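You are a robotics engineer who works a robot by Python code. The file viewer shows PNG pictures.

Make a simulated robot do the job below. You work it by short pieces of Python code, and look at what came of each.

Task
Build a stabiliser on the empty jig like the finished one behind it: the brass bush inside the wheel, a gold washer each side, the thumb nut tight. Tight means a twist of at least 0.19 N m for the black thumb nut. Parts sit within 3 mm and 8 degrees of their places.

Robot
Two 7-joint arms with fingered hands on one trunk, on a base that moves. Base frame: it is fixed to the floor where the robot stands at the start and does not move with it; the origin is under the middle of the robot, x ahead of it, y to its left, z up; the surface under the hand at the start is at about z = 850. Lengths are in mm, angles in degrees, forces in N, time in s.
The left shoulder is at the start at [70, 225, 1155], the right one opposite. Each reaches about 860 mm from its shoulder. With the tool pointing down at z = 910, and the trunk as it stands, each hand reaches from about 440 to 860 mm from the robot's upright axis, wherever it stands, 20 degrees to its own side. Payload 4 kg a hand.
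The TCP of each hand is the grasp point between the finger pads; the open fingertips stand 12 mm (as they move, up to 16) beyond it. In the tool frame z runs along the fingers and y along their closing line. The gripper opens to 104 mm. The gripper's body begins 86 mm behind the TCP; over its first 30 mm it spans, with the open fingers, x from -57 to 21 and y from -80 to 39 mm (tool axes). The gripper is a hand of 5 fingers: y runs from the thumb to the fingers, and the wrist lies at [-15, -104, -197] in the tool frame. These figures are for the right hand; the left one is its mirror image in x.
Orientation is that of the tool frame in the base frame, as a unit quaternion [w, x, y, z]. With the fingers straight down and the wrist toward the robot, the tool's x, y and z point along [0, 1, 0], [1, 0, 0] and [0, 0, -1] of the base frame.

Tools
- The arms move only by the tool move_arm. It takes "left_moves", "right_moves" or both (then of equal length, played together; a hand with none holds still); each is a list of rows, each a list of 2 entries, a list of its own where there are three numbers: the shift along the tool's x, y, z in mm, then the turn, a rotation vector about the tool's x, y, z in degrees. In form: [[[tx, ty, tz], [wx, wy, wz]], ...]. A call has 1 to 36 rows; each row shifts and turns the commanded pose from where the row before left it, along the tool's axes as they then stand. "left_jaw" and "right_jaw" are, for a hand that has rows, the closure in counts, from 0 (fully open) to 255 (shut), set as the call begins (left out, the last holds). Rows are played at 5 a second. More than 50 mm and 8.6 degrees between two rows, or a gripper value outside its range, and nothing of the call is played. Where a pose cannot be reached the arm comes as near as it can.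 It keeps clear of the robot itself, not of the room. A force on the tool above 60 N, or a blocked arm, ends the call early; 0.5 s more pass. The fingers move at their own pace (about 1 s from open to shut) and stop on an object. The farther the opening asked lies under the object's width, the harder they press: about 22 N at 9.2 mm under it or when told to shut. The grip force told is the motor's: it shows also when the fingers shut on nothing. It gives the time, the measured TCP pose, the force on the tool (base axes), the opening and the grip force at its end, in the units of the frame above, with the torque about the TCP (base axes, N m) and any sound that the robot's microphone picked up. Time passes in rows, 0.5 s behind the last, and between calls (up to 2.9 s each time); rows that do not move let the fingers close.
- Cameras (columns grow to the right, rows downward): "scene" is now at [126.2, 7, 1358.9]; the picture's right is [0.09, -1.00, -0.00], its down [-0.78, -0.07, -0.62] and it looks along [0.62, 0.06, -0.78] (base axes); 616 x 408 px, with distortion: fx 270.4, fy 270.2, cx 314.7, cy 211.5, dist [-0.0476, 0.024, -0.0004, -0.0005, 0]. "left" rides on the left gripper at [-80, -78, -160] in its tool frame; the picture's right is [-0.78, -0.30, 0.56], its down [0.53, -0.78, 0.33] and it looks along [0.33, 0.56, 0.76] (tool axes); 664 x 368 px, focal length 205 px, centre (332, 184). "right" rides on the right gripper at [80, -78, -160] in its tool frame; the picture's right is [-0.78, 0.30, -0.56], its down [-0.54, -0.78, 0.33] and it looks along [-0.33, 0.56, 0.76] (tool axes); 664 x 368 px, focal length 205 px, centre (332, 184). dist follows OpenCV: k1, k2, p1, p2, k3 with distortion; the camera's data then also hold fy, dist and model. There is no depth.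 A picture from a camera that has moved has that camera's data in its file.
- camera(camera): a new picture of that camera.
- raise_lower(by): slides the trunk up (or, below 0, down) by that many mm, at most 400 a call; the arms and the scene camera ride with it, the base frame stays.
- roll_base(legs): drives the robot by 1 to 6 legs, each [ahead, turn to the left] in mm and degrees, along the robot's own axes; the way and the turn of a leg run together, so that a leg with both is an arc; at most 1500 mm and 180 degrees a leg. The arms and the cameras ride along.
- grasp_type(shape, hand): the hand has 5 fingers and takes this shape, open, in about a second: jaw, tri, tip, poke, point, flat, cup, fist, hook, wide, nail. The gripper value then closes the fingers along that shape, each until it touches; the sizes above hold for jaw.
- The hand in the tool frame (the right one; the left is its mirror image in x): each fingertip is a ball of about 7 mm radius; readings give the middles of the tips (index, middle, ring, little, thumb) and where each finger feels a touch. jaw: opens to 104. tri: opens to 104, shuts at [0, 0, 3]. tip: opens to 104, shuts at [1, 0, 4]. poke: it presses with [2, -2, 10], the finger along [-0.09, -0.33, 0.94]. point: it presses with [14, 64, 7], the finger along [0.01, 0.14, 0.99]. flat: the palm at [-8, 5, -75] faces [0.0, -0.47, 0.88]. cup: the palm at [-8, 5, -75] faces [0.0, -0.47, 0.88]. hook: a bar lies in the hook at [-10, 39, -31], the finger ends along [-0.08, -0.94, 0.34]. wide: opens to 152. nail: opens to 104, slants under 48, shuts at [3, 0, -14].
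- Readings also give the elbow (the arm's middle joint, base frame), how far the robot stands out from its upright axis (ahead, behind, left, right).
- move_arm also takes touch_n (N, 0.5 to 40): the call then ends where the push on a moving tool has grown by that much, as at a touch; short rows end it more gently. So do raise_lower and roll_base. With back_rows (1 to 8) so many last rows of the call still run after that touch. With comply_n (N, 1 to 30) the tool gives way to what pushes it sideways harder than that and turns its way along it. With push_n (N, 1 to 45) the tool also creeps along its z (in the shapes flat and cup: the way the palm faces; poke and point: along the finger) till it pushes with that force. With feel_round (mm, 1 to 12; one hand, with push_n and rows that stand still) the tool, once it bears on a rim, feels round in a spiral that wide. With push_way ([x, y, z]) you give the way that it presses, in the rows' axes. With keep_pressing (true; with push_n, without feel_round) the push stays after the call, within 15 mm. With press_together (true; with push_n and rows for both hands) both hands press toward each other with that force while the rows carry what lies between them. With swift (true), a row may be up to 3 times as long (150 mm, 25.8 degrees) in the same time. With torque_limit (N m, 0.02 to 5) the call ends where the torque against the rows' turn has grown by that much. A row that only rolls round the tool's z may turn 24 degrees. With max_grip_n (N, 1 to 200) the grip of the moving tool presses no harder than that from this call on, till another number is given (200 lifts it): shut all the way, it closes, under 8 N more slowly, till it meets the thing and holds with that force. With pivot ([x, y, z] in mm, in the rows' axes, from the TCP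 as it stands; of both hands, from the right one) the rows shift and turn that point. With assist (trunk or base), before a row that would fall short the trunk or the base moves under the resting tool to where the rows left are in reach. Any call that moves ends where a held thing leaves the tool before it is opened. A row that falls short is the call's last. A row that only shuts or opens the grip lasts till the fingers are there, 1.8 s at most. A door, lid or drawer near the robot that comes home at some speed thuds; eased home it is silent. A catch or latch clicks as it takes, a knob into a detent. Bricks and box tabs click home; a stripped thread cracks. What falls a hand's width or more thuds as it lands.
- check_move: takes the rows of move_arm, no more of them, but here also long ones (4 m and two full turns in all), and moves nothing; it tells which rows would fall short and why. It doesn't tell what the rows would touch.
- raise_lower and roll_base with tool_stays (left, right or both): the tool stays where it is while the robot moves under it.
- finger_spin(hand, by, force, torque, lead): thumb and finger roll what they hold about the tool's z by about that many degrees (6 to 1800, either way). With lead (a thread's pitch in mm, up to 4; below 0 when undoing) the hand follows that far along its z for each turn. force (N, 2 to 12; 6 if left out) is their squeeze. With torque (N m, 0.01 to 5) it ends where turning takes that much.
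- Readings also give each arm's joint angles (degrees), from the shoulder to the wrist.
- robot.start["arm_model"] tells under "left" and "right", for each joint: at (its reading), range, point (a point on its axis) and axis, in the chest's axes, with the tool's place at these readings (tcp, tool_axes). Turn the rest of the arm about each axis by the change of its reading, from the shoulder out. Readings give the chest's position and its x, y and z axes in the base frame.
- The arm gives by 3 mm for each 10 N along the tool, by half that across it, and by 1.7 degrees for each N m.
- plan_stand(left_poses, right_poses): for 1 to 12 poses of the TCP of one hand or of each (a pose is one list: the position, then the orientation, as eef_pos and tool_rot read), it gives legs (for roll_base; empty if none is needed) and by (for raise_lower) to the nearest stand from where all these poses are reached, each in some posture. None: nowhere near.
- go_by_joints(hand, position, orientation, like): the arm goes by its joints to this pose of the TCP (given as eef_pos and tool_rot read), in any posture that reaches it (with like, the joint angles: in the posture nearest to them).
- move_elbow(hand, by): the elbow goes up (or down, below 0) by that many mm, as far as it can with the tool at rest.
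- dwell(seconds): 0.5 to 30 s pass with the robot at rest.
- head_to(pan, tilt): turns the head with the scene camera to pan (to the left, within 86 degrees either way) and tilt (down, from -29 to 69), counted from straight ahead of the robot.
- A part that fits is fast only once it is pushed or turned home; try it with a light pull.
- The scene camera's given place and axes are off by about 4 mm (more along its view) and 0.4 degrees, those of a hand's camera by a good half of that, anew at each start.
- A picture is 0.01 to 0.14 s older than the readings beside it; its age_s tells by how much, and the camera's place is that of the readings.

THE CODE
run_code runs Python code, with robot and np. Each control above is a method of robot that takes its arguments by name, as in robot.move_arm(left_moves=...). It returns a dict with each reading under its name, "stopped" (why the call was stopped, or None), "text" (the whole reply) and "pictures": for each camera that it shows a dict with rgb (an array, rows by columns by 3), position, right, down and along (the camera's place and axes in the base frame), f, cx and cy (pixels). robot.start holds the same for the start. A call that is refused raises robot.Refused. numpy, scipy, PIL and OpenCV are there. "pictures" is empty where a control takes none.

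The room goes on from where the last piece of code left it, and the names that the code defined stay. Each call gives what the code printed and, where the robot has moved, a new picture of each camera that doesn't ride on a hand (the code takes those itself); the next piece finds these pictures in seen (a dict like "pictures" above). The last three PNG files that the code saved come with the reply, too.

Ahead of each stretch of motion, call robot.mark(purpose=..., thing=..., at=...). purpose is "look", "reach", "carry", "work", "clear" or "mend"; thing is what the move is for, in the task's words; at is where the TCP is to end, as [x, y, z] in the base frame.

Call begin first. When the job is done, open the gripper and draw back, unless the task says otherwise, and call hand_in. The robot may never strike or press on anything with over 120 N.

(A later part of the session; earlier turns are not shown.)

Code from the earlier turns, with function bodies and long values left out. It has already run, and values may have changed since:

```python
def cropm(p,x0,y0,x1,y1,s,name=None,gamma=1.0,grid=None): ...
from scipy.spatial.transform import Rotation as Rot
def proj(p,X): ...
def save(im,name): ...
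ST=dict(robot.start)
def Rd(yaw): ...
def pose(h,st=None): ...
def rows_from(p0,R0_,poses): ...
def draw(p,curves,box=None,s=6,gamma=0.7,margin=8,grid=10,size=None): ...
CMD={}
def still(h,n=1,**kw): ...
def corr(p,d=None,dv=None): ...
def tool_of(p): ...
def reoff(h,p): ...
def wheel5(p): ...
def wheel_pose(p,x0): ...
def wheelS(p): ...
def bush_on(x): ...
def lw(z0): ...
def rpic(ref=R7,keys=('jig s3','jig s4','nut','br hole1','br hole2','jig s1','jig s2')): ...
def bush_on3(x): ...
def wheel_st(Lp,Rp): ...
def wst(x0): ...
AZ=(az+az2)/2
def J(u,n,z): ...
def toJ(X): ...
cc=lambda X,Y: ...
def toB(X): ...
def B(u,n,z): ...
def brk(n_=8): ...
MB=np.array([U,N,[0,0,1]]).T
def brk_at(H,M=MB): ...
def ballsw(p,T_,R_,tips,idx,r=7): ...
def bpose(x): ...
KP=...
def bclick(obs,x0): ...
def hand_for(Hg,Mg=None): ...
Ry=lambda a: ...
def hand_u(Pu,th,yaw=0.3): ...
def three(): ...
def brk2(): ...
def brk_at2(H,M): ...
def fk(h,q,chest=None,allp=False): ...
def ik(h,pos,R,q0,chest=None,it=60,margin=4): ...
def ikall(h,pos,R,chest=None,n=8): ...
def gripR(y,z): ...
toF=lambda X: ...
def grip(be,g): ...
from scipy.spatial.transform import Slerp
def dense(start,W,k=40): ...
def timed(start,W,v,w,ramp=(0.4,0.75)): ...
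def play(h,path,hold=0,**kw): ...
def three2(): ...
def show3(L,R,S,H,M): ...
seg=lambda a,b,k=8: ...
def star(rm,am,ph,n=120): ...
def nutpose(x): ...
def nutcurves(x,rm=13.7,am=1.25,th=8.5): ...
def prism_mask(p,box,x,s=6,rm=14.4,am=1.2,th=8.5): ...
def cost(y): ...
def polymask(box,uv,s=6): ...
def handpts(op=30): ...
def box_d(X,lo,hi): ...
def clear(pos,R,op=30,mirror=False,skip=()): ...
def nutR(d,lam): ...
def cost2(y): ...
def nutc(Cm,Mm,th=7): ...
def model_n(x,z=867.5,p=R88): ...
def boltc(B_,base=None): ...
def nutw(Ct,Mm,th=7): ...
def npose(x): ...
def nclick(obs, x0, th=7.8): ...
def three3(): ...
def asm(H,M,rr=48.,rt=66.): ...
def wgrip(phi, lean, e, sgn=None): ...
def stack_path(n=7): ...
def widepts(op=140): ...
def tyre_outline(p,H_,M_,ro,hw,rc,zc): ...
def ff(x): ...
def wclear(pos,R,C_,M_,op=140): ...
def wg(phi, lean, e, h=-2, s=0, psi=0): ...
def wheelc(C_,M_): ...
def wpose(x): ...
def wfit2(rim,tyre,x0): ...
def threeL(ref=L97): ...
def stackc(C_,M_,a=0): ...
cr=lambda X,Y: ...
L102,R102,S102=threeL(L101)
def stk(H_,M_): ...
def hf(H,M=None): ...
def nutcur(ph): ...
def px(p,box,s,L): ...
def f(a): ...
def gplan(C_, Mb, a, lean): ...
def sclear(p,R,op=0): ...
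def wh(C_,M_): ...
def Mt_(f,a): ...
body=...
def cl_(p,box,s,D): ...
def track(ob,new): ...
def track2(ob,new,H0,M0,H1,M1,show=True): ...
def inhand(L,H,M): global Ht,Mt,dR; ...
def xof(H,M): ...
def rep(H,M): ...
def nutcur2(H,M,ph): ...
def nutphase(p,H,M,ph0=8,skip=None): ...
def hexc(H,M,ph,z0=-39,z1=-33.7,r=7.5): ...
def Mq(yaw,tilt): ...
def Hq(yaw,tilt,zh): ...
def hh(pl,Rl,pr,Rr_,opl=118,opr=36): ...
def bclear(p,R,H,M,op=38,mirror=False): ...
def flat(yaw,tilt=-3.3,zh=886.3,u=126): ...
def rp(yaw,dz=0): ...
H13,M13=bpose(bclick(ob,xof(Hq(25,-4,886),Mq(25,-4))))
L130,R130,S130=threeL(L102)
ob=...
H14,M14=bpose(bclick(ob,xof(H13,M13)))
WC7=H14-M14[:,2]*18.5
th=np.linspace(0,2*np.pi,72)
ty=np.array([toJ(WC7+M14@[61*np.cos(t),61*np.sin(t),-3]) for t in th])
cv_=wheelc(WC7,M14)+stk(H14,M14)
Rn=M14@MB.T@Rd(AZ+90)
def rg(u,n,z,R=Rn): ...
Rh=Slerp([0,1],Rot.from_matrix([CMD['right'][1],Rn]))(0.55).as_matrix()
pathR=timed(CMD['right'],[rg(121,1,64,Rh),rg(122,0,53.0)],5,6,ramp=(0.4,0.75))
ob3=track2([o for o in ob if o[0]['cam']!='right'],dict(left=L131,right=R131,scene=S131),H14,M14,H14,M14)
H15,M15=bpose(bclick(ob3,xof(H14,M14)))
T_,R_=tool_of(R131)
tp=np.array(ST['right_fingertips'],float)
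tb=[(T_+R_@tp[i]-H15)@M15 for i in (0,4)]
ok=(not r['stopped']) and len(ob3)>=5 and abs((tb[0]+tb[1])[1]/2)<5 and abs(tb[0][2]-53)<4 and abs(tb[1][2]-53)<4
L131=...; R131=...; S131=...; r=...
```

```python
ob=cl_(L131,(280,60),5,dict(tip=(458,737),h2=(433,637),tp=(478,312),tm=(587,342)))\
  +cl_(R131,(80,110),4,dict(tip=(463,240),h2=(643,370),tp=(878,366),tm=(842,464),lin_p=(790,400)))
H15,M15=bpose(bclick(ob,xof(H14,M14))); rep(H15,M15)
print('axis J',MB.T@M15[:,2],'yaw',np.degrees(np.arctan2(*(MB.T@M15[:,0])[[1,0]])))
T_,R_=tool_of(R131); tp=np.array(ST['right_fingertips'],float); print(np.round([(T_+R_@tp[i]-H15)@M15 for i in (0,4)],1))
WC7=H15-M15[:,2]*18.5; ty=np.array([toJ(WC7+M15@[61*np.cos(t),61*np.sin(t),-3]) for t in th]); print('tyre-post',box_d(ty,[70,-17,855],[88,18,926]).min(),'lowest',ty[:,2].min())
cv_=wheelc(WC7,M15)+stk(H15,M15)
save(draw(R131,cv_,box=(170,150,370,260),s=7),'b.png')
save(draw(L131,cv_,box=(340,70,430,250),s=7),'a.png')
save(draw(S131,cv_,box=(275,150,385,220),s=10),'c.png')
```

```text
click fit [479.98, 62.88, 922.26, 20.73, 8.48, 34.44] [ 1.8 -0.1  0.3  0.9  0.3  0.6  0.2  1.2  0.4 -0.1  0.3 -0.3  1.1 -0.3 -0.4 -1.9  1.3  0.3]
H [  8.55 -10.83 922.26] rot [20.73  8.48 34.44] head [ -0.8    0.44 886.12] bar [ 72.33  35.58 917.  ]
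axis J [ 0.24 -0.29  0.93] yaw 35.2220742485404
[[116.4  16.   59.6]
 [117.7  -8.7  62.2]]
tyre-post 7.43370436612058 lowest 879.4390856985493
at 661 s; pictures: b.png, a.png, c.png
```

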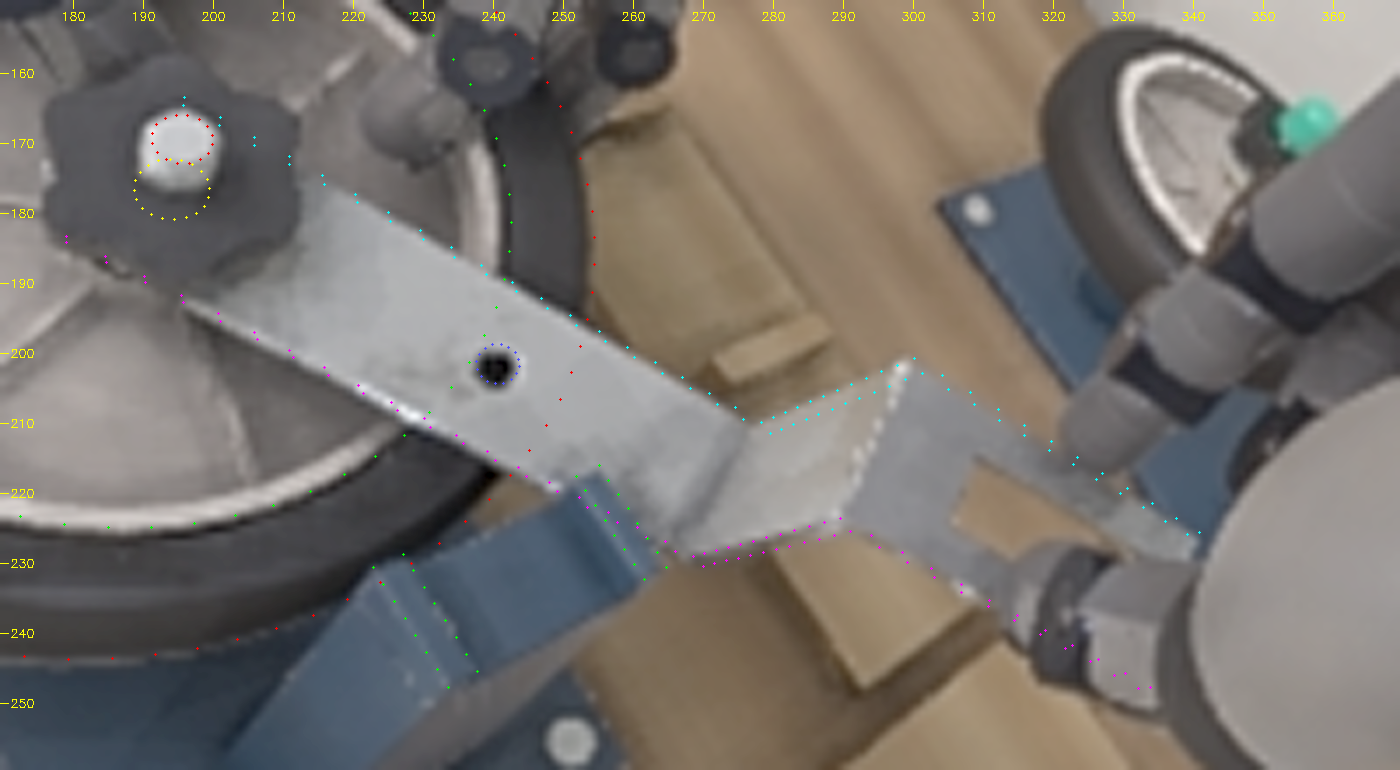

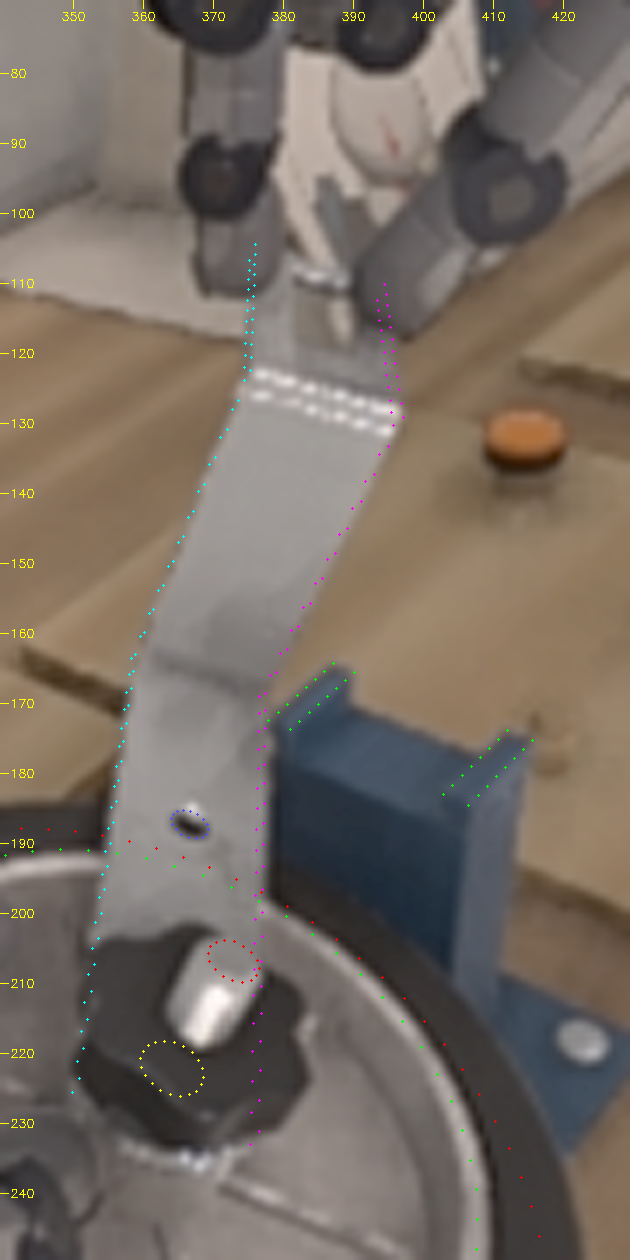

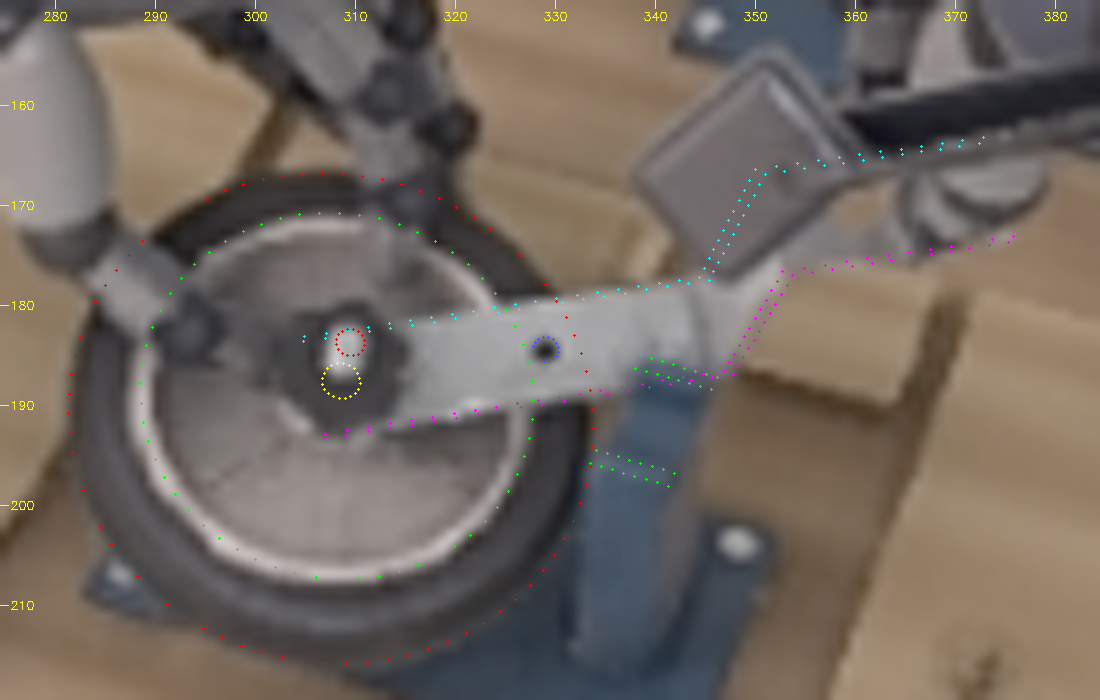

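```python
reoff('right',R131)
Rn=M15@MB.T@Rd(AZ+90)
def rg(u,n,z,R=Rn): return H15+M15@[u,n,z]-R@[0.5,-0.6,3.8],R
pathR=[CMD['right'],CMD['right']]+timed(CMD['right'],[rg(120,0.5,41.5)],6,5,ramp=(0.5,))
print([bclear(p,R,H15,M15,46) for p,R in pathR[2:]], clear(*pathR[-1],op=46,skip=('upper','riser','lower')))
r=play('right',pathR,right_jaw=145)
L132,R132,S132=threeL(L102)
ob3=track2([o for o in ob if o[0]['cam']=='left'],dict(left=L132),H15,M15,H15,M15)
dmax=max([np.linalg.norm(proj(corr(p),H15+M15@np.array(KP[k]))[0]-uv) for p,k,uv in ob3]+[0]); print('shift px',dmax,len(ob3))
T_,R_=tool_of(R132); tp=np.array(ST['right_fingertips'],float); tb=[(T_+R_@tp[i]-H15)@M15 for i in (0,4)]; print(np.round(tb,1))
if (not r['stopped']) and len(ob3)>=2 and dmax<5:
    r=still('right',4,right_jaw=255,max_grip_n=9)
    L132,R132,S132=threeL(L102)
print(ST['left_force'],ST['left_fingertips'],pose('left')[0],ST['left_grip_force'])
save(draw(R132,cv_,box=(90,110,380,290),s=4),'b.png')
save(draw(L132,cv_,box=(290,60,440,310),s=5),'a.png')
```

```text
tool [498.17 -56.86 980.55] reading [497.  -56.9 982.2] rot err [-0.13 -0.1  -0.33]
[{'upper': 10.5, 'riser': 24.2}, {'upper': 9.6, 'riser': 24.5}, {'upper': 9.9, 'riser': 25.5}, {'upper': 11.5, 'riser': 26.5}, {'upper': 12.9, 'riser': 26.8}] {'post': 42.1, 'bolt': 111.2, 'wheel': 59.0, 'model': 107.5, 'modelbr': 159.0, 'board': 82.0}
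stopped: None
t: 664.9 | right joints allow a turn about the tool's z of: [340.0, -50.0]
right pos [503.6 -57.3 961.7] rot [  5.07 -21.28  18.25] F [0.0, -0.8, -0.4] T [-0.01, 0.01, -0.01] w 46.0 gf 0.1 tip
   tips [[0.0, 30.0, 4.1], [-8.8, -4.0, -46.9], [-24.9, -7.3, -55.0], [-37.4, -8.8, -61.2], [0.4, -29.2, 3.3]] q [87.5, 40.9, -98.7, 118.0, -154.8, 58.6, -98.3]
   meas-cmd [-1.33  0.07  0.83]
jig s4 0.96 [0.6 0.2 0. ]; 
pnp n 1 [-0.41, -0.14, -0.14, -0.01, 0.02, -0.0] rms px 0.04

jig s4 0.98 [-0.2 -1.6  0. ]; 
pnp n 1 [0.15, 0.64, -0.48, 0.05, -0.01, 0.01] rms px 0.11
jig s4 0.98 [ 0.  -0.2  0. ]; jig s3 0.99 [-0.2 -0.4  0. ]; 
pnp n 2 [0.02, 0.09, 0.01, 0.01, -0.0, 0.01] rms px 0.04
l tip 0.98 [-0.6  0.6]; l h2 0.95 [-1.  -1.4]; l tp 0.79 [-6.6  8. ]; l tm 0.93 [-2.6 -2.6]; 
shift px 4.735281705664517 3
[[120.4  30.6  41.2]
 [119.7 -28.6  42.4]]
stopped: None
t: 668.0 | right joints allow a turn about the tool's z of: [340.0, -50.0]
right pos [504.  -54.5 959.6] rot [  5.16 -21.03  18.58] F [0.1, 5.0, 0.4] T [-0.1, 0.12, -0.07] w 0.1 gf 9.0 tip
   tips [[4.3, 7.1, 4.4], [-8.8, -2.8, -50.9], [-24.8, -7.6, -60.9], [-36.2, -7.3, -66.5], [0.2, -7.8, 3.2]] q [87.5, 40.5, -98.8, 117.8, -154.7, 58.4, -98.4]
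    right_mean force: [0.03, 2.08, 0.08]
    right_touch: [[6.7, 10.6, -17.8], -, -, -, [0.7, -11.6, -17.1]]
jig s4 0.95 [-0.2 -0.4  0. ]; 
pnp n 1 [0.13, 0.29, 0.06, 0.01, -0.01, 0.0] rms px 0.04

jig s4 0.97 [-0.4 -1.6  0. ]; 
pnp n 1 [0.27, 0.64, -0.47, 0.05, -0.01, 0.01] rms px 0.12
jig s4 0.99 [-0.2  0.   0. ]; jig s3 0.99 [0. 0. 0.]; 
pnp n 2 [0.03, 0.0, 0.01, 0.0, -0.0, -0.0] rms px 0.02
[5.5, -1.3, 12.1] [[-5.8, 15.2, 1.2], [13.5, 40.2, 6.7], [28.1, 38.3, 0.1], [42.2, 42.0, -12.0], [-3.2, -17.8, 1.1]] [505.2  72.8 925.2] 8.6
at 668 s; pictures: scene, b.png, a.png
```

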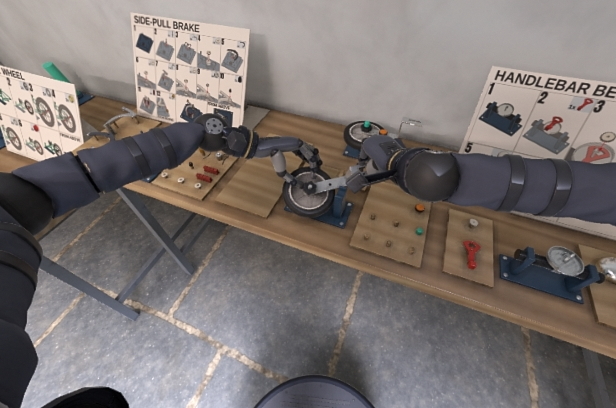

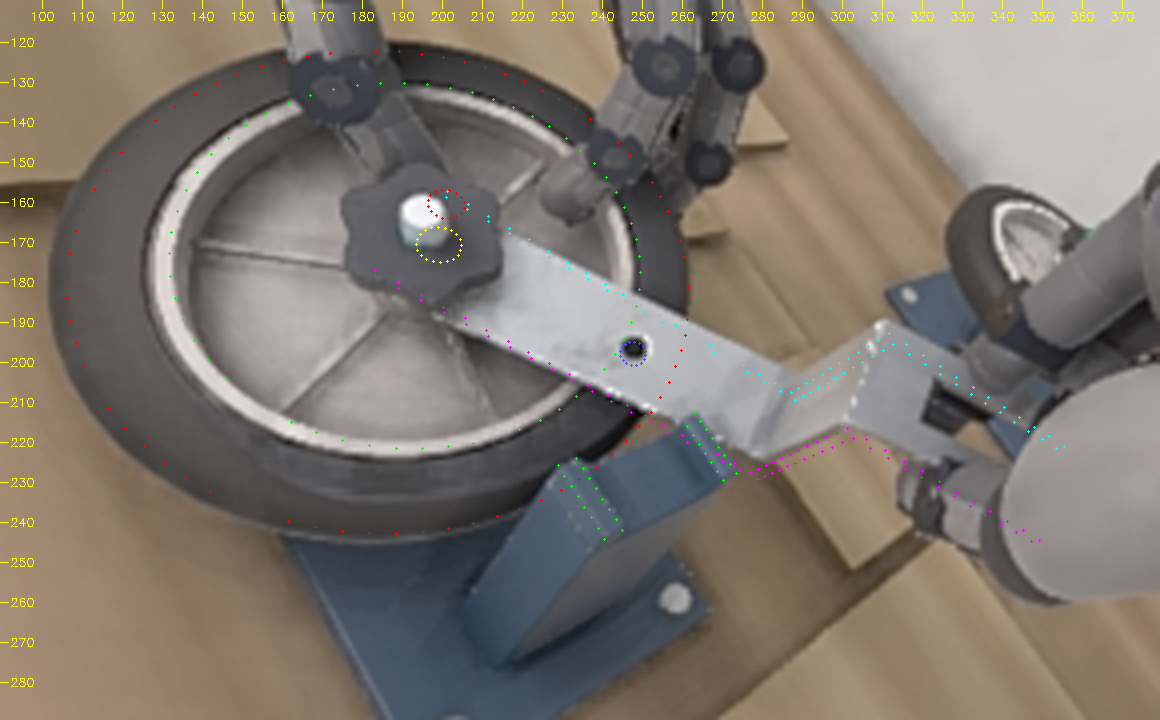

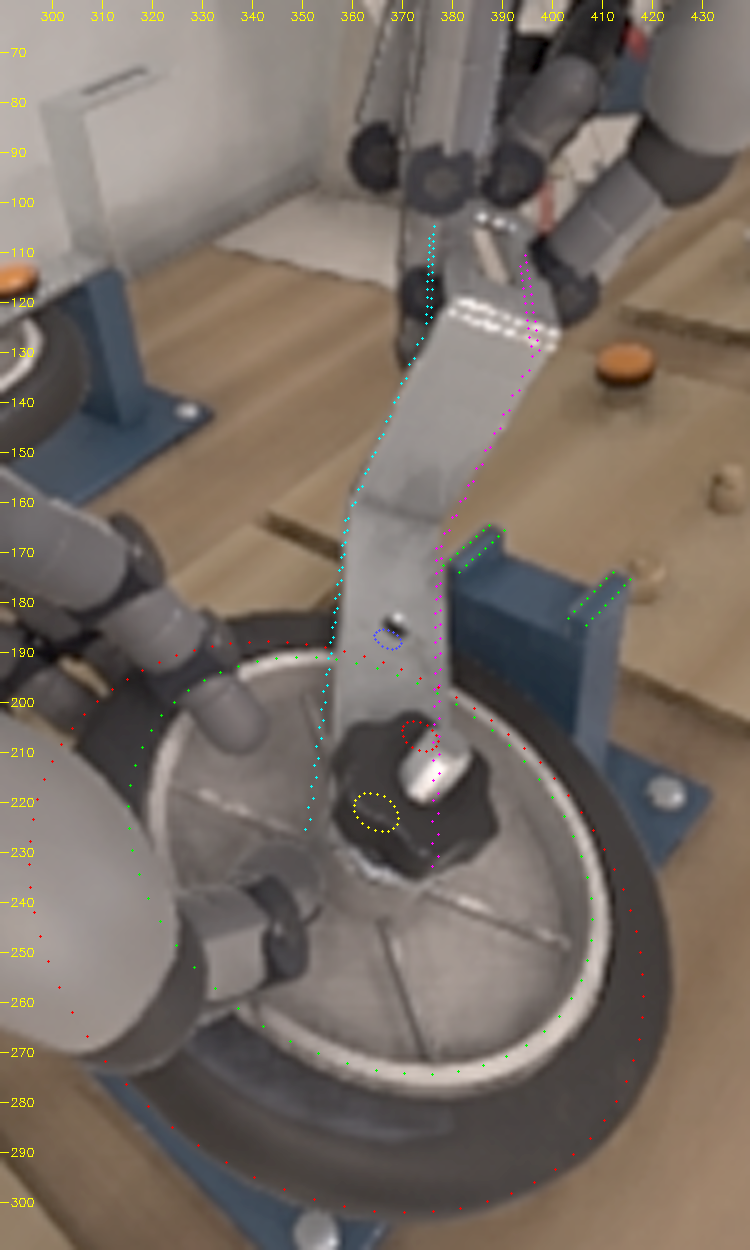

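```python
reoff('left',L132)
p0,R0=CMD['left']
back=-R0[:,2]
path=[CMD['left']]+timed(CMD['left'],[(p0+back*46,R0)],9,4,ramp=(0.35,0.7))
print([hh(p,R,*pose('right'),opl=60,opr=5) for p,R in path[::3]])
robot.mark(purpose='clear',thing='wheel',at=list(map(float,path[-1][0])))
r=play('left',path,left_jaw=140,max_grip_n=1)
L133,R133,S133=threeL(L102)
print(ST['right_force'],ST['right_fingertips'],pose('right')[0],ST['right_grip_force'],ST.get('right_touch'))
save(draw(R133,cv_,box=(90,110,380,290),s=4),'b.png')
save(draw(L133,cv_,box=(290,60,440,310),s=5),'a.png')
```

```text
tool [504.63  72.42 926.17] reading [505.2  72.8 925.2] rot err [-0.07 -0.22  0.02]
[78.7, 82.7, 91.5]
stopped: None
t: 671.6 | left joints allow a turn about the tool's z of: [80.0, -190.0]
left pos [512.2  97.1 955. ] rot [-35.04  -1.1  -48.62] F [-0.6, -1.2, 0.3] T [0.04, -0.02, 0.01] w 68.1 gf 0.1 wide
   tips [[-6.7, 40.9, 3.5], [10.3, 42.2, 3.9], [28.5, 42.1, 0.9], [41.6, 41.1, -11.9], [0.6, -42.2, 3.3]] q [75.6, 45.9, -82.1, 83.5, 128.7, -44.5, -24.7]
   meas-cmd [-2.06  0.9  -9.34]
jig s4 0.96 [-1.8 -0.2  0. ]; 
pnp n 1 [1.45, 0.13, 0.25, 0.01, -0.04, 0.0] rms px 0.07

jig s4 0.97 [-1.8 -1.2  0. ]; 
pnp n 1 [1.28, 0.4, -0.32, 0.04, -0.04, 0.03] rms px 0.16
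jig s2 0.94 [-0.6  0.2  0. ]; jig s4 0.98 [-0.4  0.   0. ]; jig s3 0.99 [ 0.  -0.2  0. ]; 
pnp n 3 [0.1, -0.0, 0.01, 0.0, -0.01, -0.0] rms px 0.08
[3.3, 2.7, -0.1] [[4.4, -9.0, -1.7], [-9.8, -2.2, -60.0], [-25.4, -4.4, -66.5], [-37.8, -4.8, -71.3], [-5.8, -2.5, 0.1]] [502.  -56.5 962.3] 8.9 [None, None, None, None, [-0.1, -14.8, -35.2]]
at 674 s; pictures: scene, b.png, a.png
```

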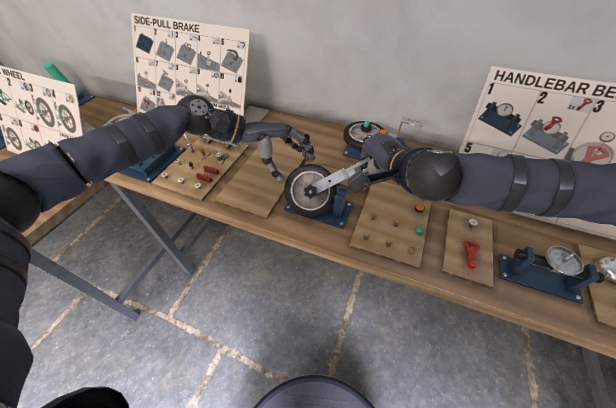

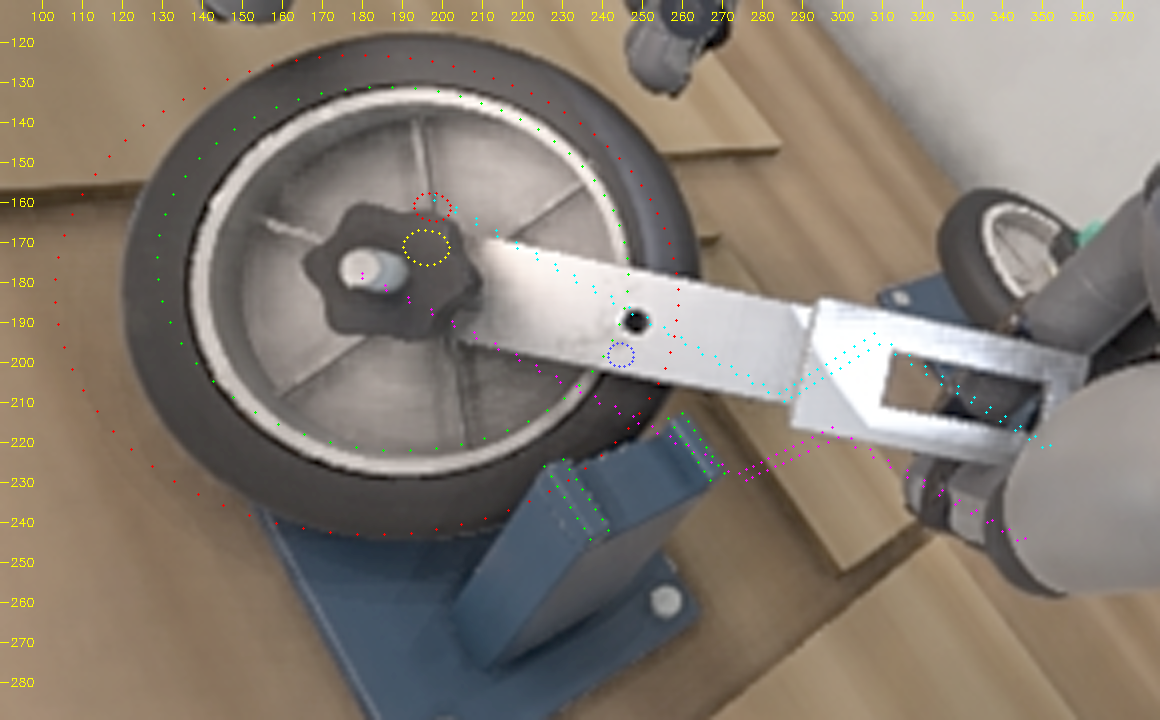

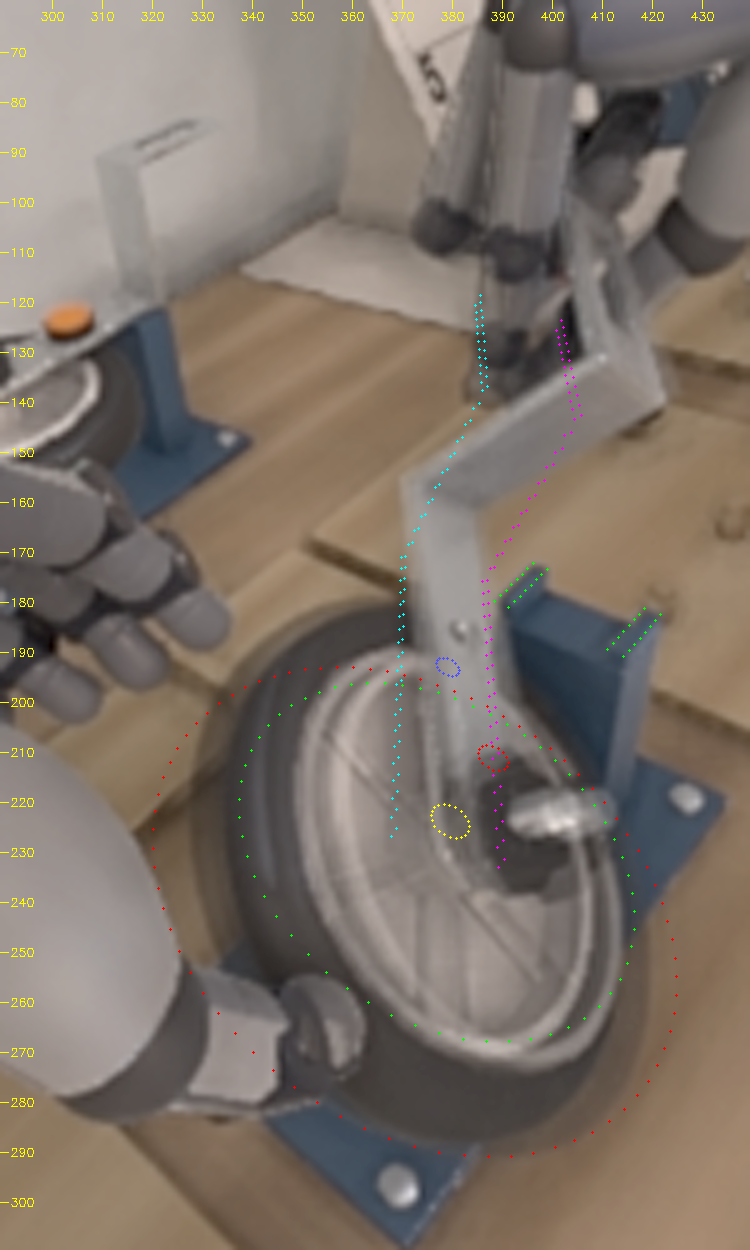

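```python
L134,R134,S134=threeL(L102)
save(cropm(R134,110,110,380,270,5,None,0.6,10),'b.png')
save(cropm(L134,320,80,450,300,6,None,0.6,10),'a.png')
save(cropm(S134,272,150,387,235,10,None,0.6,10),'c.png')
```

```text
jig s4 0.96 [-1.8 -0.2  0. ]; 
pnp n 1 [1.45, 0.13, 0.25, 0.01, -0.04, 0.0] rms px 0.07

jig s4 0.97 [-1.8 -1.   0. ]; 
pnp n 1 [1.28, 0.33, -0.27, 0.03, -0.04, 0.03] rms px 0.15
jig s2 0.94 [-0.6  0.2  0. ]; jig s4 0.98 [-0.4  0.   0. ]; jig s3 0.99 [ 0.  -0.2  0. ]; 
pnp n 3 [0.1, -0.0, 0.01, 0.0, -0.01, -0.0] rms px 0.08
at 674 s; pictures: b.png, a.png, c.png
```

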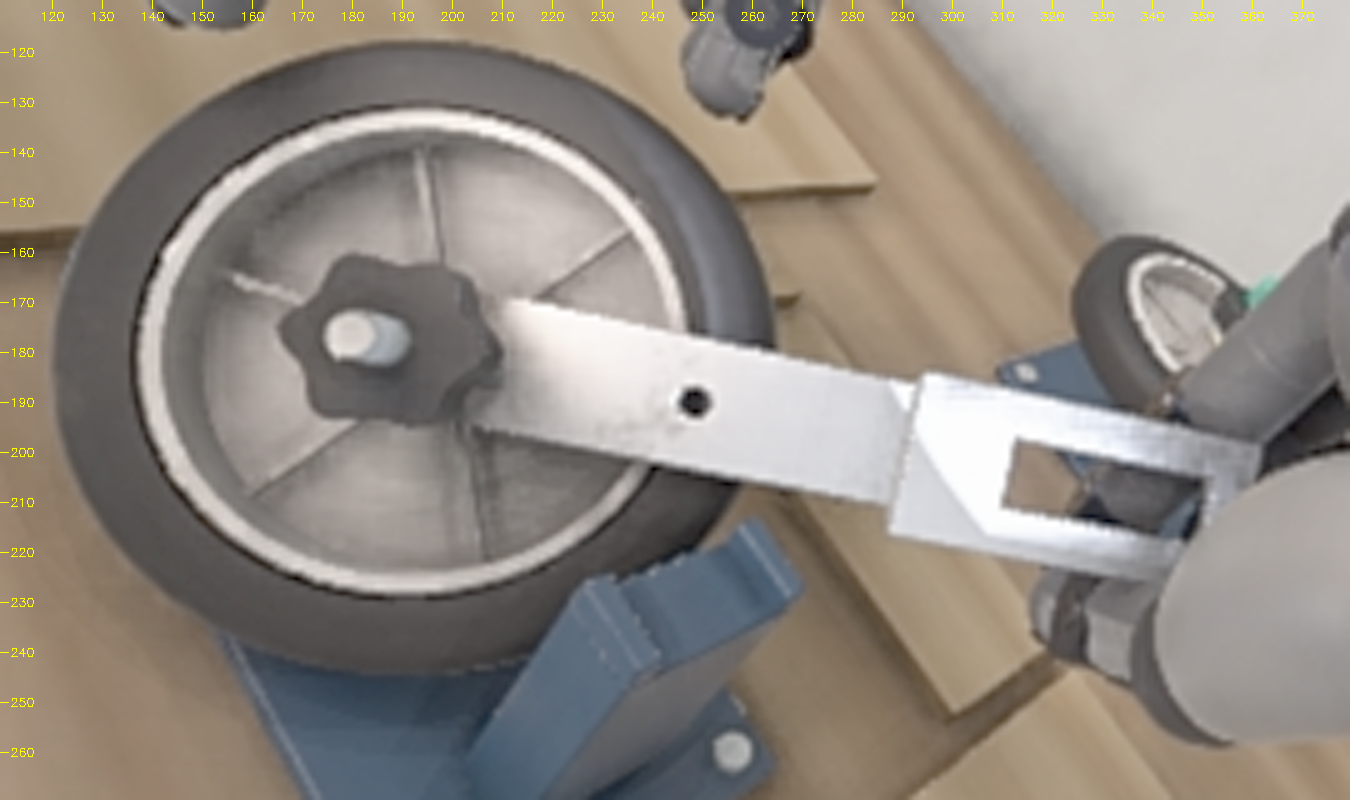

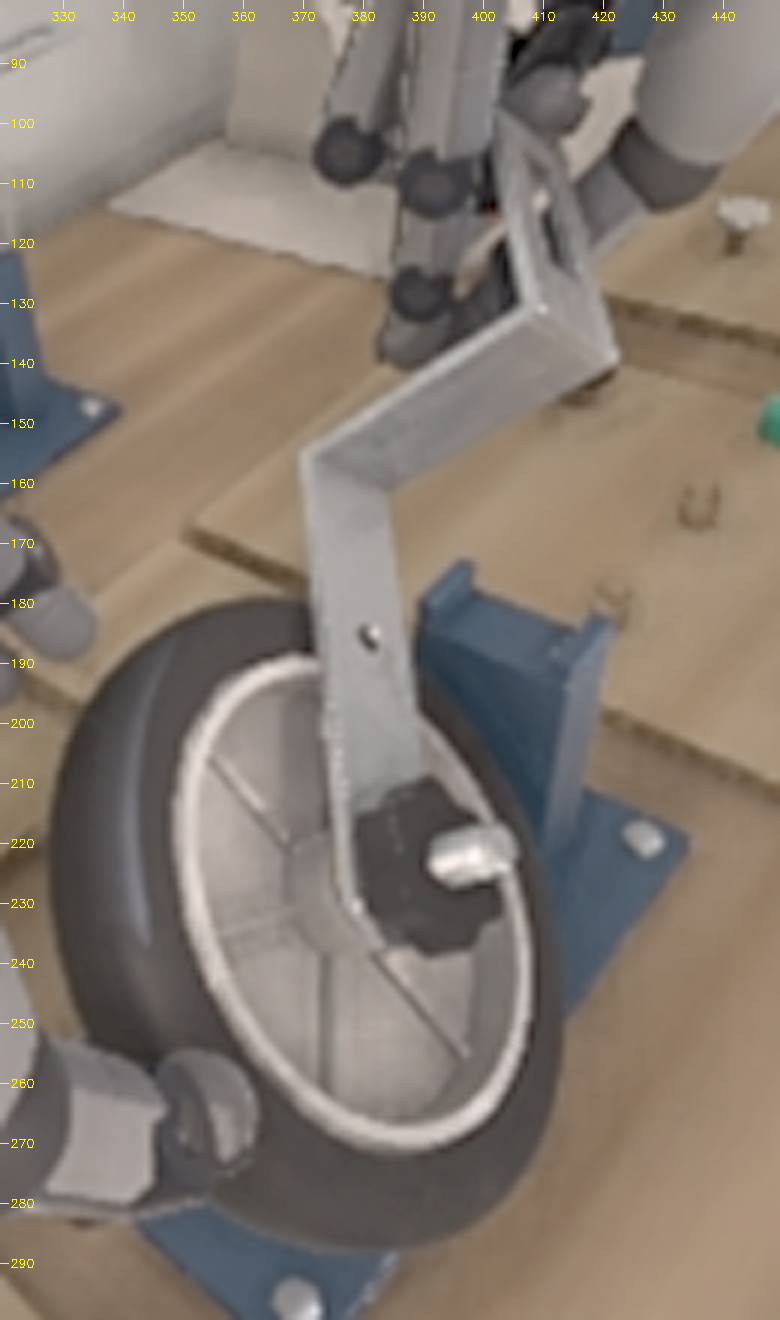

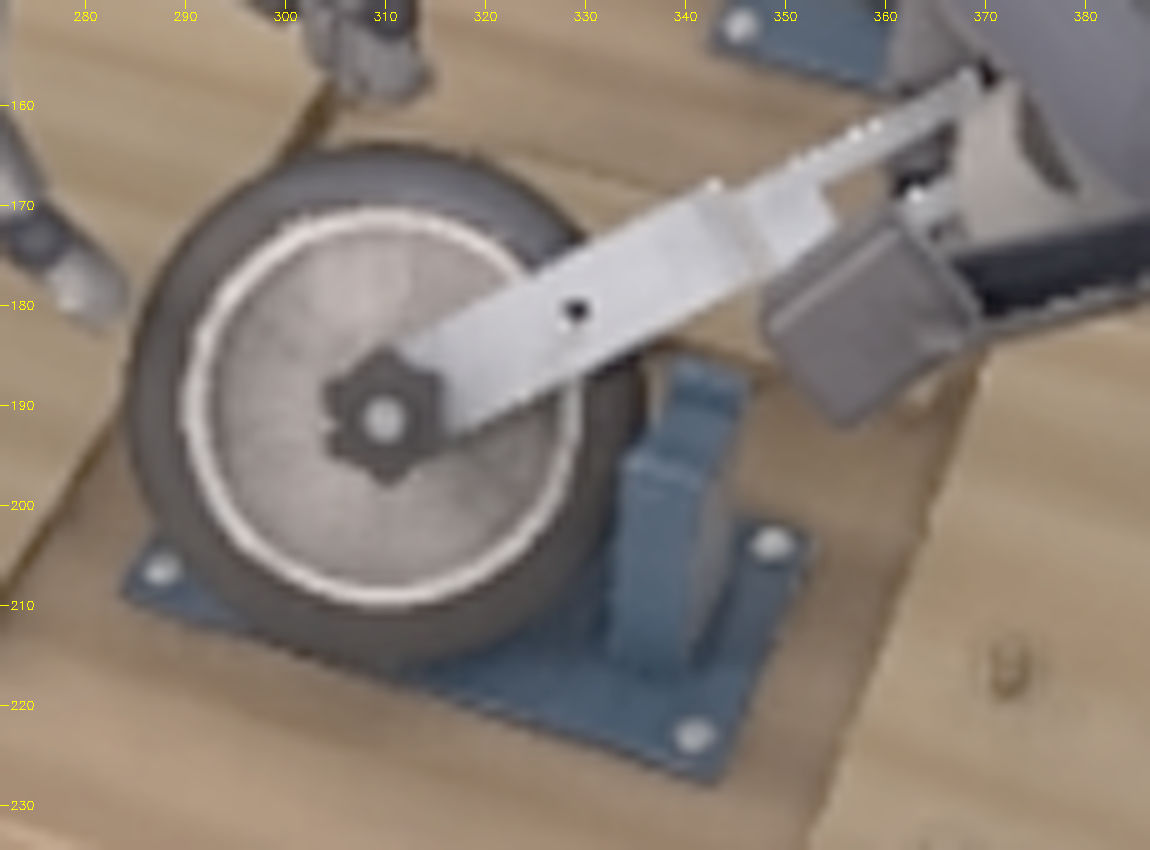

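```python
ob=cl_(L134,(320,80),6,dict(tip=(498,848),h2=(371,635),tp=(535,303),tm=(619,357),lin_p=(312,458),lin_m=(392,490)))\
  +cl_(R134,(110,110),5,dict(tip=(348,334),h2=(694,401),tp=(925,374),tm=(891,533),ep=(1260,445)))\
  +cl_(S134,(272,150),10,dict(tip=(385,419),h2=(576,311),ep=(972,68)))
H16,M16=bpose(bclick(ob,xof(H15,M15))); rep(H16,M16)
print('axis J',MB.T@M16[:,2],'x J',MB.T@M16[:,0],'tilt',np.degrees(np.arccos(M16[2,2])))
rim=px(R134,(110,110),5,[(150,350),(190,225),(290,140),(420,118),(550,150),(645,235),(675,315),(620,490),(520,565),(400,585),(270,550),(180,460)])+px(L134,(320,80),6,[(300,665),(230,695),(183,790),(190,900),(240,1020),(320,1110),(410,1138),(490,1100),(522,1000)])+px(S134,(272,150),10,[(195,400),(250,270),(380,215),(490,255),(573,420),(520,545),(380,597),(250,545)])
tyre=px(R134,(110,110),5,[(53,370),(110,190),(250,75),(420,42),(600,85),(730,215),(772,330),(110,535),(260,645),(400,675)])+px(L134,(320,80),6,[(250,597),(120,660),(50,830),(70,990),(400,1248),(520,1190),(563,1030)])+px(S134,(272,150),10,[(125,400),(200,220),(380,143),(540,200),(645,400),(550,600),(380,665),(210,590)])
x=wfit2(rim,tyre,list(H16-M16[:,2]*18.5)+list(np.degrees(Rot.align_vectors([M16[:,2]],[[0,0,1]])[0].as_rotvec()[:2])))
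WC8,Mw8=wpose(x); print('wheel',WC8,toJ(WC8),'axis J',MB.T@Mw8[:,2],'H in wheel',(H16-WC8)@Mw8)
X=np.array([toJ(x_) for x_ in WC8+body[:336]@Mw8.T]); print('lowest',X[X[:,2].argmin()],'post',box_d(X,[70,-17,855],[88,18,926]).min(),'pedestal',np.hypot(np.maximum(0,np.hypot(X[:,0],X[:,1])-14),np.maximum(0,X[:,2]-888)).reshape(7,48).min(1))
print('CoG',toJ(H16+M16@[24.5,0,-5.2]))
T_,R_=tool_of(R134); print('flat in right tool',[np.round(R_.T@(H16+M16@np.array(k)-T_),1).tolist() for k in ((100,12,53.5),(100,-12,53.5),(140,12,53.5),(140,-12,53.5))])
cv_=wheelc(WC8,Mw8)+stk(H16,M16)
save(draw(R134,cv_,box=(110,110,380,270),s=5),'b.png')
save(draw(L134,cv_,box=(320,80,450,300),s=6),'a.png')
```

```text
click fit [474.1, 59.75, 918.72, 49.79, -2.23, 45.73] [ 0.3 -0.5 -0.6  0.7  0.5  0.1 -0.3  0.1 -0.  -1.1 -0.3  0.1  0.3 -0.2 -0.5  0.5  0.2 -0.8 -0.5  0.1  0.1 -0.   0.   0.3  0.2  0.3  0.2  0.1]
H [ 13.18 -15.62 918.72] rot [49.79 -2.23 45.73] head [  2.34  11.47 892.83] bar [ 68.92  34.67 943.49]
axis J [ 0.28 -0.69  0.66] x J [0.72 0.61 0.34] tilt 48.42345481828998
[487.37  61.84 906.34   5.57 -45.86] [-0.  -0.4 -1.1 -0.5 -0.3  1.1  0.3 -0.4 -0.2 -0.8 -1.1  0.3  0.9  0.8  1.1 -1.3 -0.2  0.2  0.2  0.1  0.6  0.1  0.5 -0.   0.5 -1.4 -0.3  0.8 -0.2 -0.2 -0.
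  0.  -0.   0.8  0.3 -0.3 -1.5  0.3 -0.   0.7  0.6  0.5  0.8 -0.1 -0.3 -0.9 -0.   0.2  0.2 -0.5 -0.1  0.3  0.   0.3]
wheel [487.37  61.84 906.34] [  7.5   -3.44 906.34] axis J [ 0.28 -0.66  0.69] H in wheel [-0.31 -0.51 18.26]
lowest [ 21.45 -34.85 858.95] post 3.99995354918606 pedestal [33.96 26.19 19.83 13.46  8.46  0.    0.  ]
CoG [ 29.28   2.95 923.56]
flat in right tool [[39.9, 0.7, -35.3], [32.1, -20.3, -26.8], [2.9, 9.4, -47.7], [-5.0, -11.6, -39.1]]
at 674 s; pictures: b.png, a.png
```

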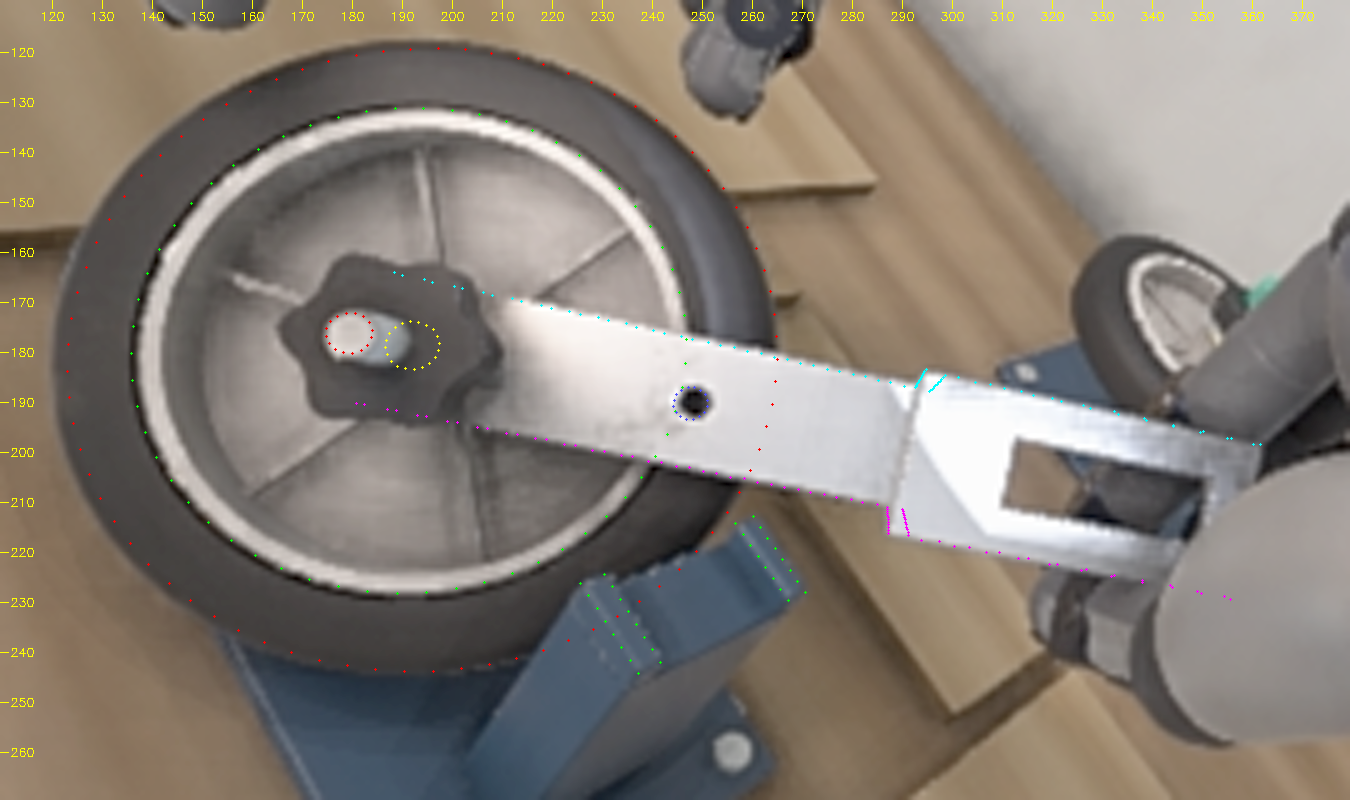

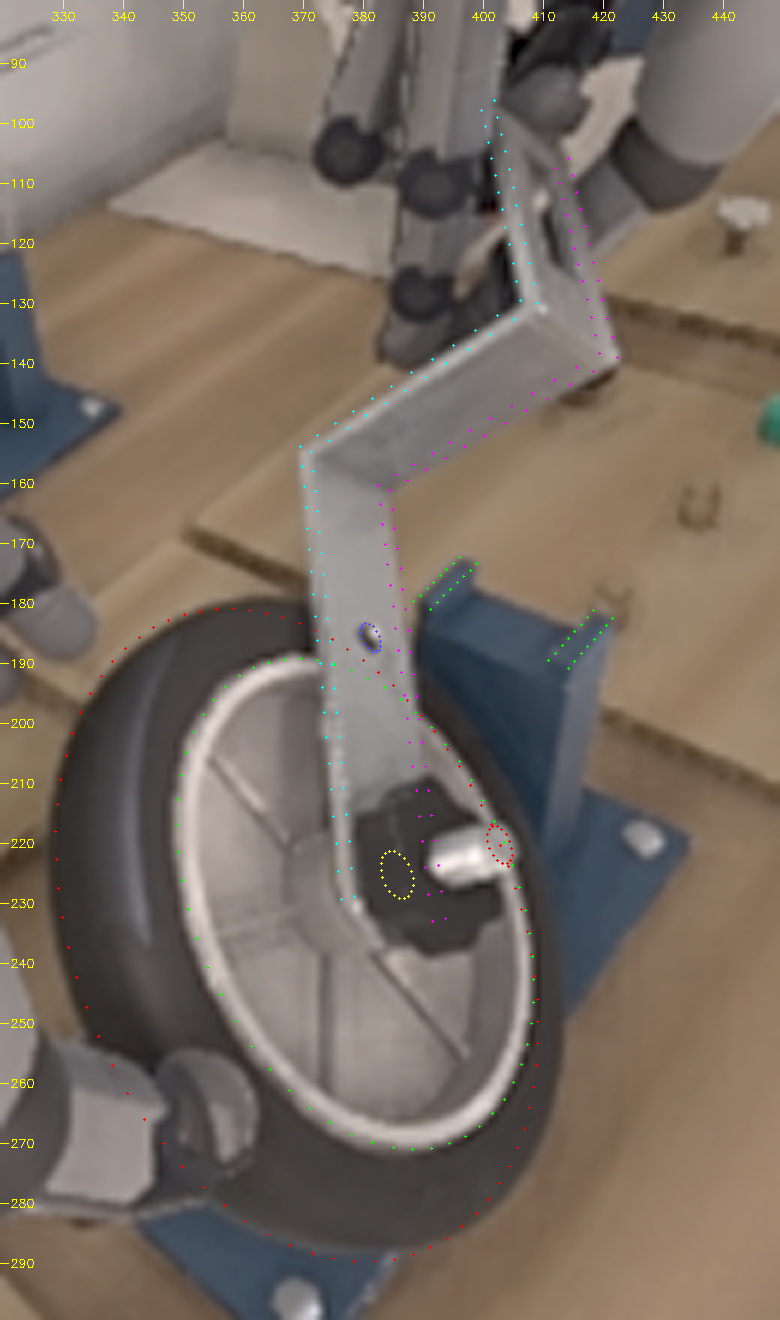

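```python
xw=M16[:,0]-Mw8[:,2]*(M16[:,0]@Mw8[:,2]); xw/=np.linalg.norm(xw); Mb=np.array([xw,np.cross(Mw8[:,2],xw),Mw8[:,2]]).T
reoff('left',L134); reoff('right',R134)
p0,R0=CMD['left']
for a in (28,33,38):
    g=gplan(WC8,Mb,a,-12); pre=(g[0]-g[1][:,2]*52,g[1])
    print(a,'g',np.round(g[0],1),'z',np.round(g[1][:,2],2),'turn',round(np.degrees(Rot.from_matrix(g[1]@R0.T).magnitude())))
    for op in (140,117): print('   ',op,wclear(*g,WC8,Mb,op),hh(*g,*CMD['right'],opl=op,opr=2))
    sl=Slerp([0,1],Rot.from_matrix([R0,g[1]]))
    W=[(p0+[-22,5,22],sl(0.35).as_matrix()),(pre[0]+[0,8,26],sl(0.8).as_matrix()),pre,g]
    path=timed(CMD['left'],W,16,7)
    t=robot.check_move(left_moves=rows_from(*CMD['left'],path))['text']; print('   ',len(path),t[:200].replace('\n',' '))
    cl=[wclear(p,R,WC8,Mb,min(140,70+25*i)) for i,(p,R) in enumerate(path)]
    print('    path min',{k:min(c_[k][0] for c_ in cl) for k in cl[0]},min(hh(p,R,*CMD['right'],opl=140,opr=2) for p,R in path))
```

```text
tool [510.9   95.91 955.62] reading [512.2  97.1 955. ] rot err [ 0.19  0.32 -0.59]
tool [504.11 -56.5  961.82] reading [502.  -56.5 962.3] rot err [-0.06  0.13 -0.17]
28 g [487.5  56.2 900.6] z [ 0.64 -0.09 -0.77] turn 57
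    140 {'post': (36.4, 2), 'plate': (19.8, 11), 'bench': (2.6, 12), 'lboard': (57.0, 11), 'bboard': (84.1, 1), 'model': (120.8, 8), 'upper': (33.0, 3), 'riser': (15.3, 0), 'lower': (6.8, 2), 'nut': (21.9, 17), 'tyre': (7.9, 5)} 53.2
    117 {'post': (30.4, 2), 'plate': (7.6, 12), 'bench': (3.5, 12), 'lboard': (60.1, 11), 'bboard': (74.7, 1), 'model': (124.3, 8), 'upper': (36.9, 3), 'riser': (23.1, 0), 'lower': (-1.5, 2), 'nut': (21.5, 3), 'tyre': (-3.3, 5)} 59.0
    14 every row is in reach left fingertips at the last pose, as now bent (base frame): [[512.0, 29.0, 920.0], [521.0, 43.0, 925.0], [526.0, 58.0, 931.0], [524.0, 72.0, 945.0], [463.0, 78.0, 874.0]]
    path min {'post': 36.4, 'plate': 19.8, 'bench': 2.6, 'lboard': 57.0, 'bboard': 78.0, 'model': 117.3, 'upper': 26.2, 'riser': 15.0, 'lower': 6.8, 'nut': 21.9, 'tyre': 1.2} 51.1
33 g [487.9  55.9 900.9] z [ 0.65 -0.1  -0.75] turn 58
    140 {'post': (41.8, 2), 'plate': (19.1, 11), 'bench': (0.2, 12), 'lboard': (63.2, 11), 'bboard': (86.8, 1), 'model': (121.4, 6), 'upper': (36.2, 3), 'riser': (21.1, 0), 'lower': (11.5, 2), 'nut': (22.0, 17), 'tyre': (7.9, 5)} 57.5
    117 {'post': (35.5, 2), 'plate': (6.5, 11), 'bench': (1.6, 12), 'lboard': (65.4, 11), 'bboard': (76.8, 1), 'model': (125.0, 6), 'upper': (39.5, 3), 'riser': (26.3, 0), 'lower': (3.2, 2), 'nut': (20.7, 3), 'tyre': (-3.3, 5)} 62.7
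    14 every row is in reach left fingertips at the last pose, as now bent (base frame): [[514.0, 32.0, 922.0], [522.0, 46.0, 926.0], [526.0, 62.0, 932.0], [523.0, 76.0, 945.0], [462.0, 74.0, 873.0]]
    path min {'post': 41.8, 'plate': 19.1, 'bench': 0.2, 'lboard': 63.2, 'bboard': 78.0, 'model': 117.3, 'upper': 31.4, 'riser': 21.1, 'lower': 11.5, 'nut': 22.0, 'tyre': 1.3} 56.2
38 g [488.3  55.6 901.3] z [ 0.66 -0.11 -0.74] turn 59
    140 {'post': (47.1, 2), 'plate': (18.2, 11), 'bench': (-1.9, 12), 'lboard': (69.6, 11), 'bboard': (89.4, 1), 'model': (122.0, 6), 'upper': (39.9, 3), 'riser': (27.4, 0), 'lower': (16.2, 2), 'nut': (22.1, 17), 'tyre': (7.9, 5)} 62.2
    117 {'post': (40.5, 2), 'plate': (5.3, 11), 'bench': (-0.0, 12), 'lboard': (70.9, 11), 'bboard': (78.9, 1), 'model': (125.4, 6), 'upper': (42.6, 3), 'riser': (30.4, 0), 'lower': (7.8, 2), 'nut': (20.0, 3), 'tyre': (-3.3, 5)} 66.8
    14 every row is in reach left fingertips at the last pose, as now bent (base frame): [[516.0, 34.0, 924.0], [522.0, 50.0, 928.0], [526.0, 66.0, 932.0], [522.0, 80.0, 944.0], [461.0, 70.0, 873.0]]
    path min {'post': 47.1, 'plate': 18.2, 'bench': -1.9, 'lboard': 69.6, 'bboard': 77.9, 'model': 117.3, 'upper': 36.9, 'riser': 27.4, 'lower': 16.2, 'nut': 22.1, 'tyre': 1.4} 61.7
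at 674 s; pictures: scene
```

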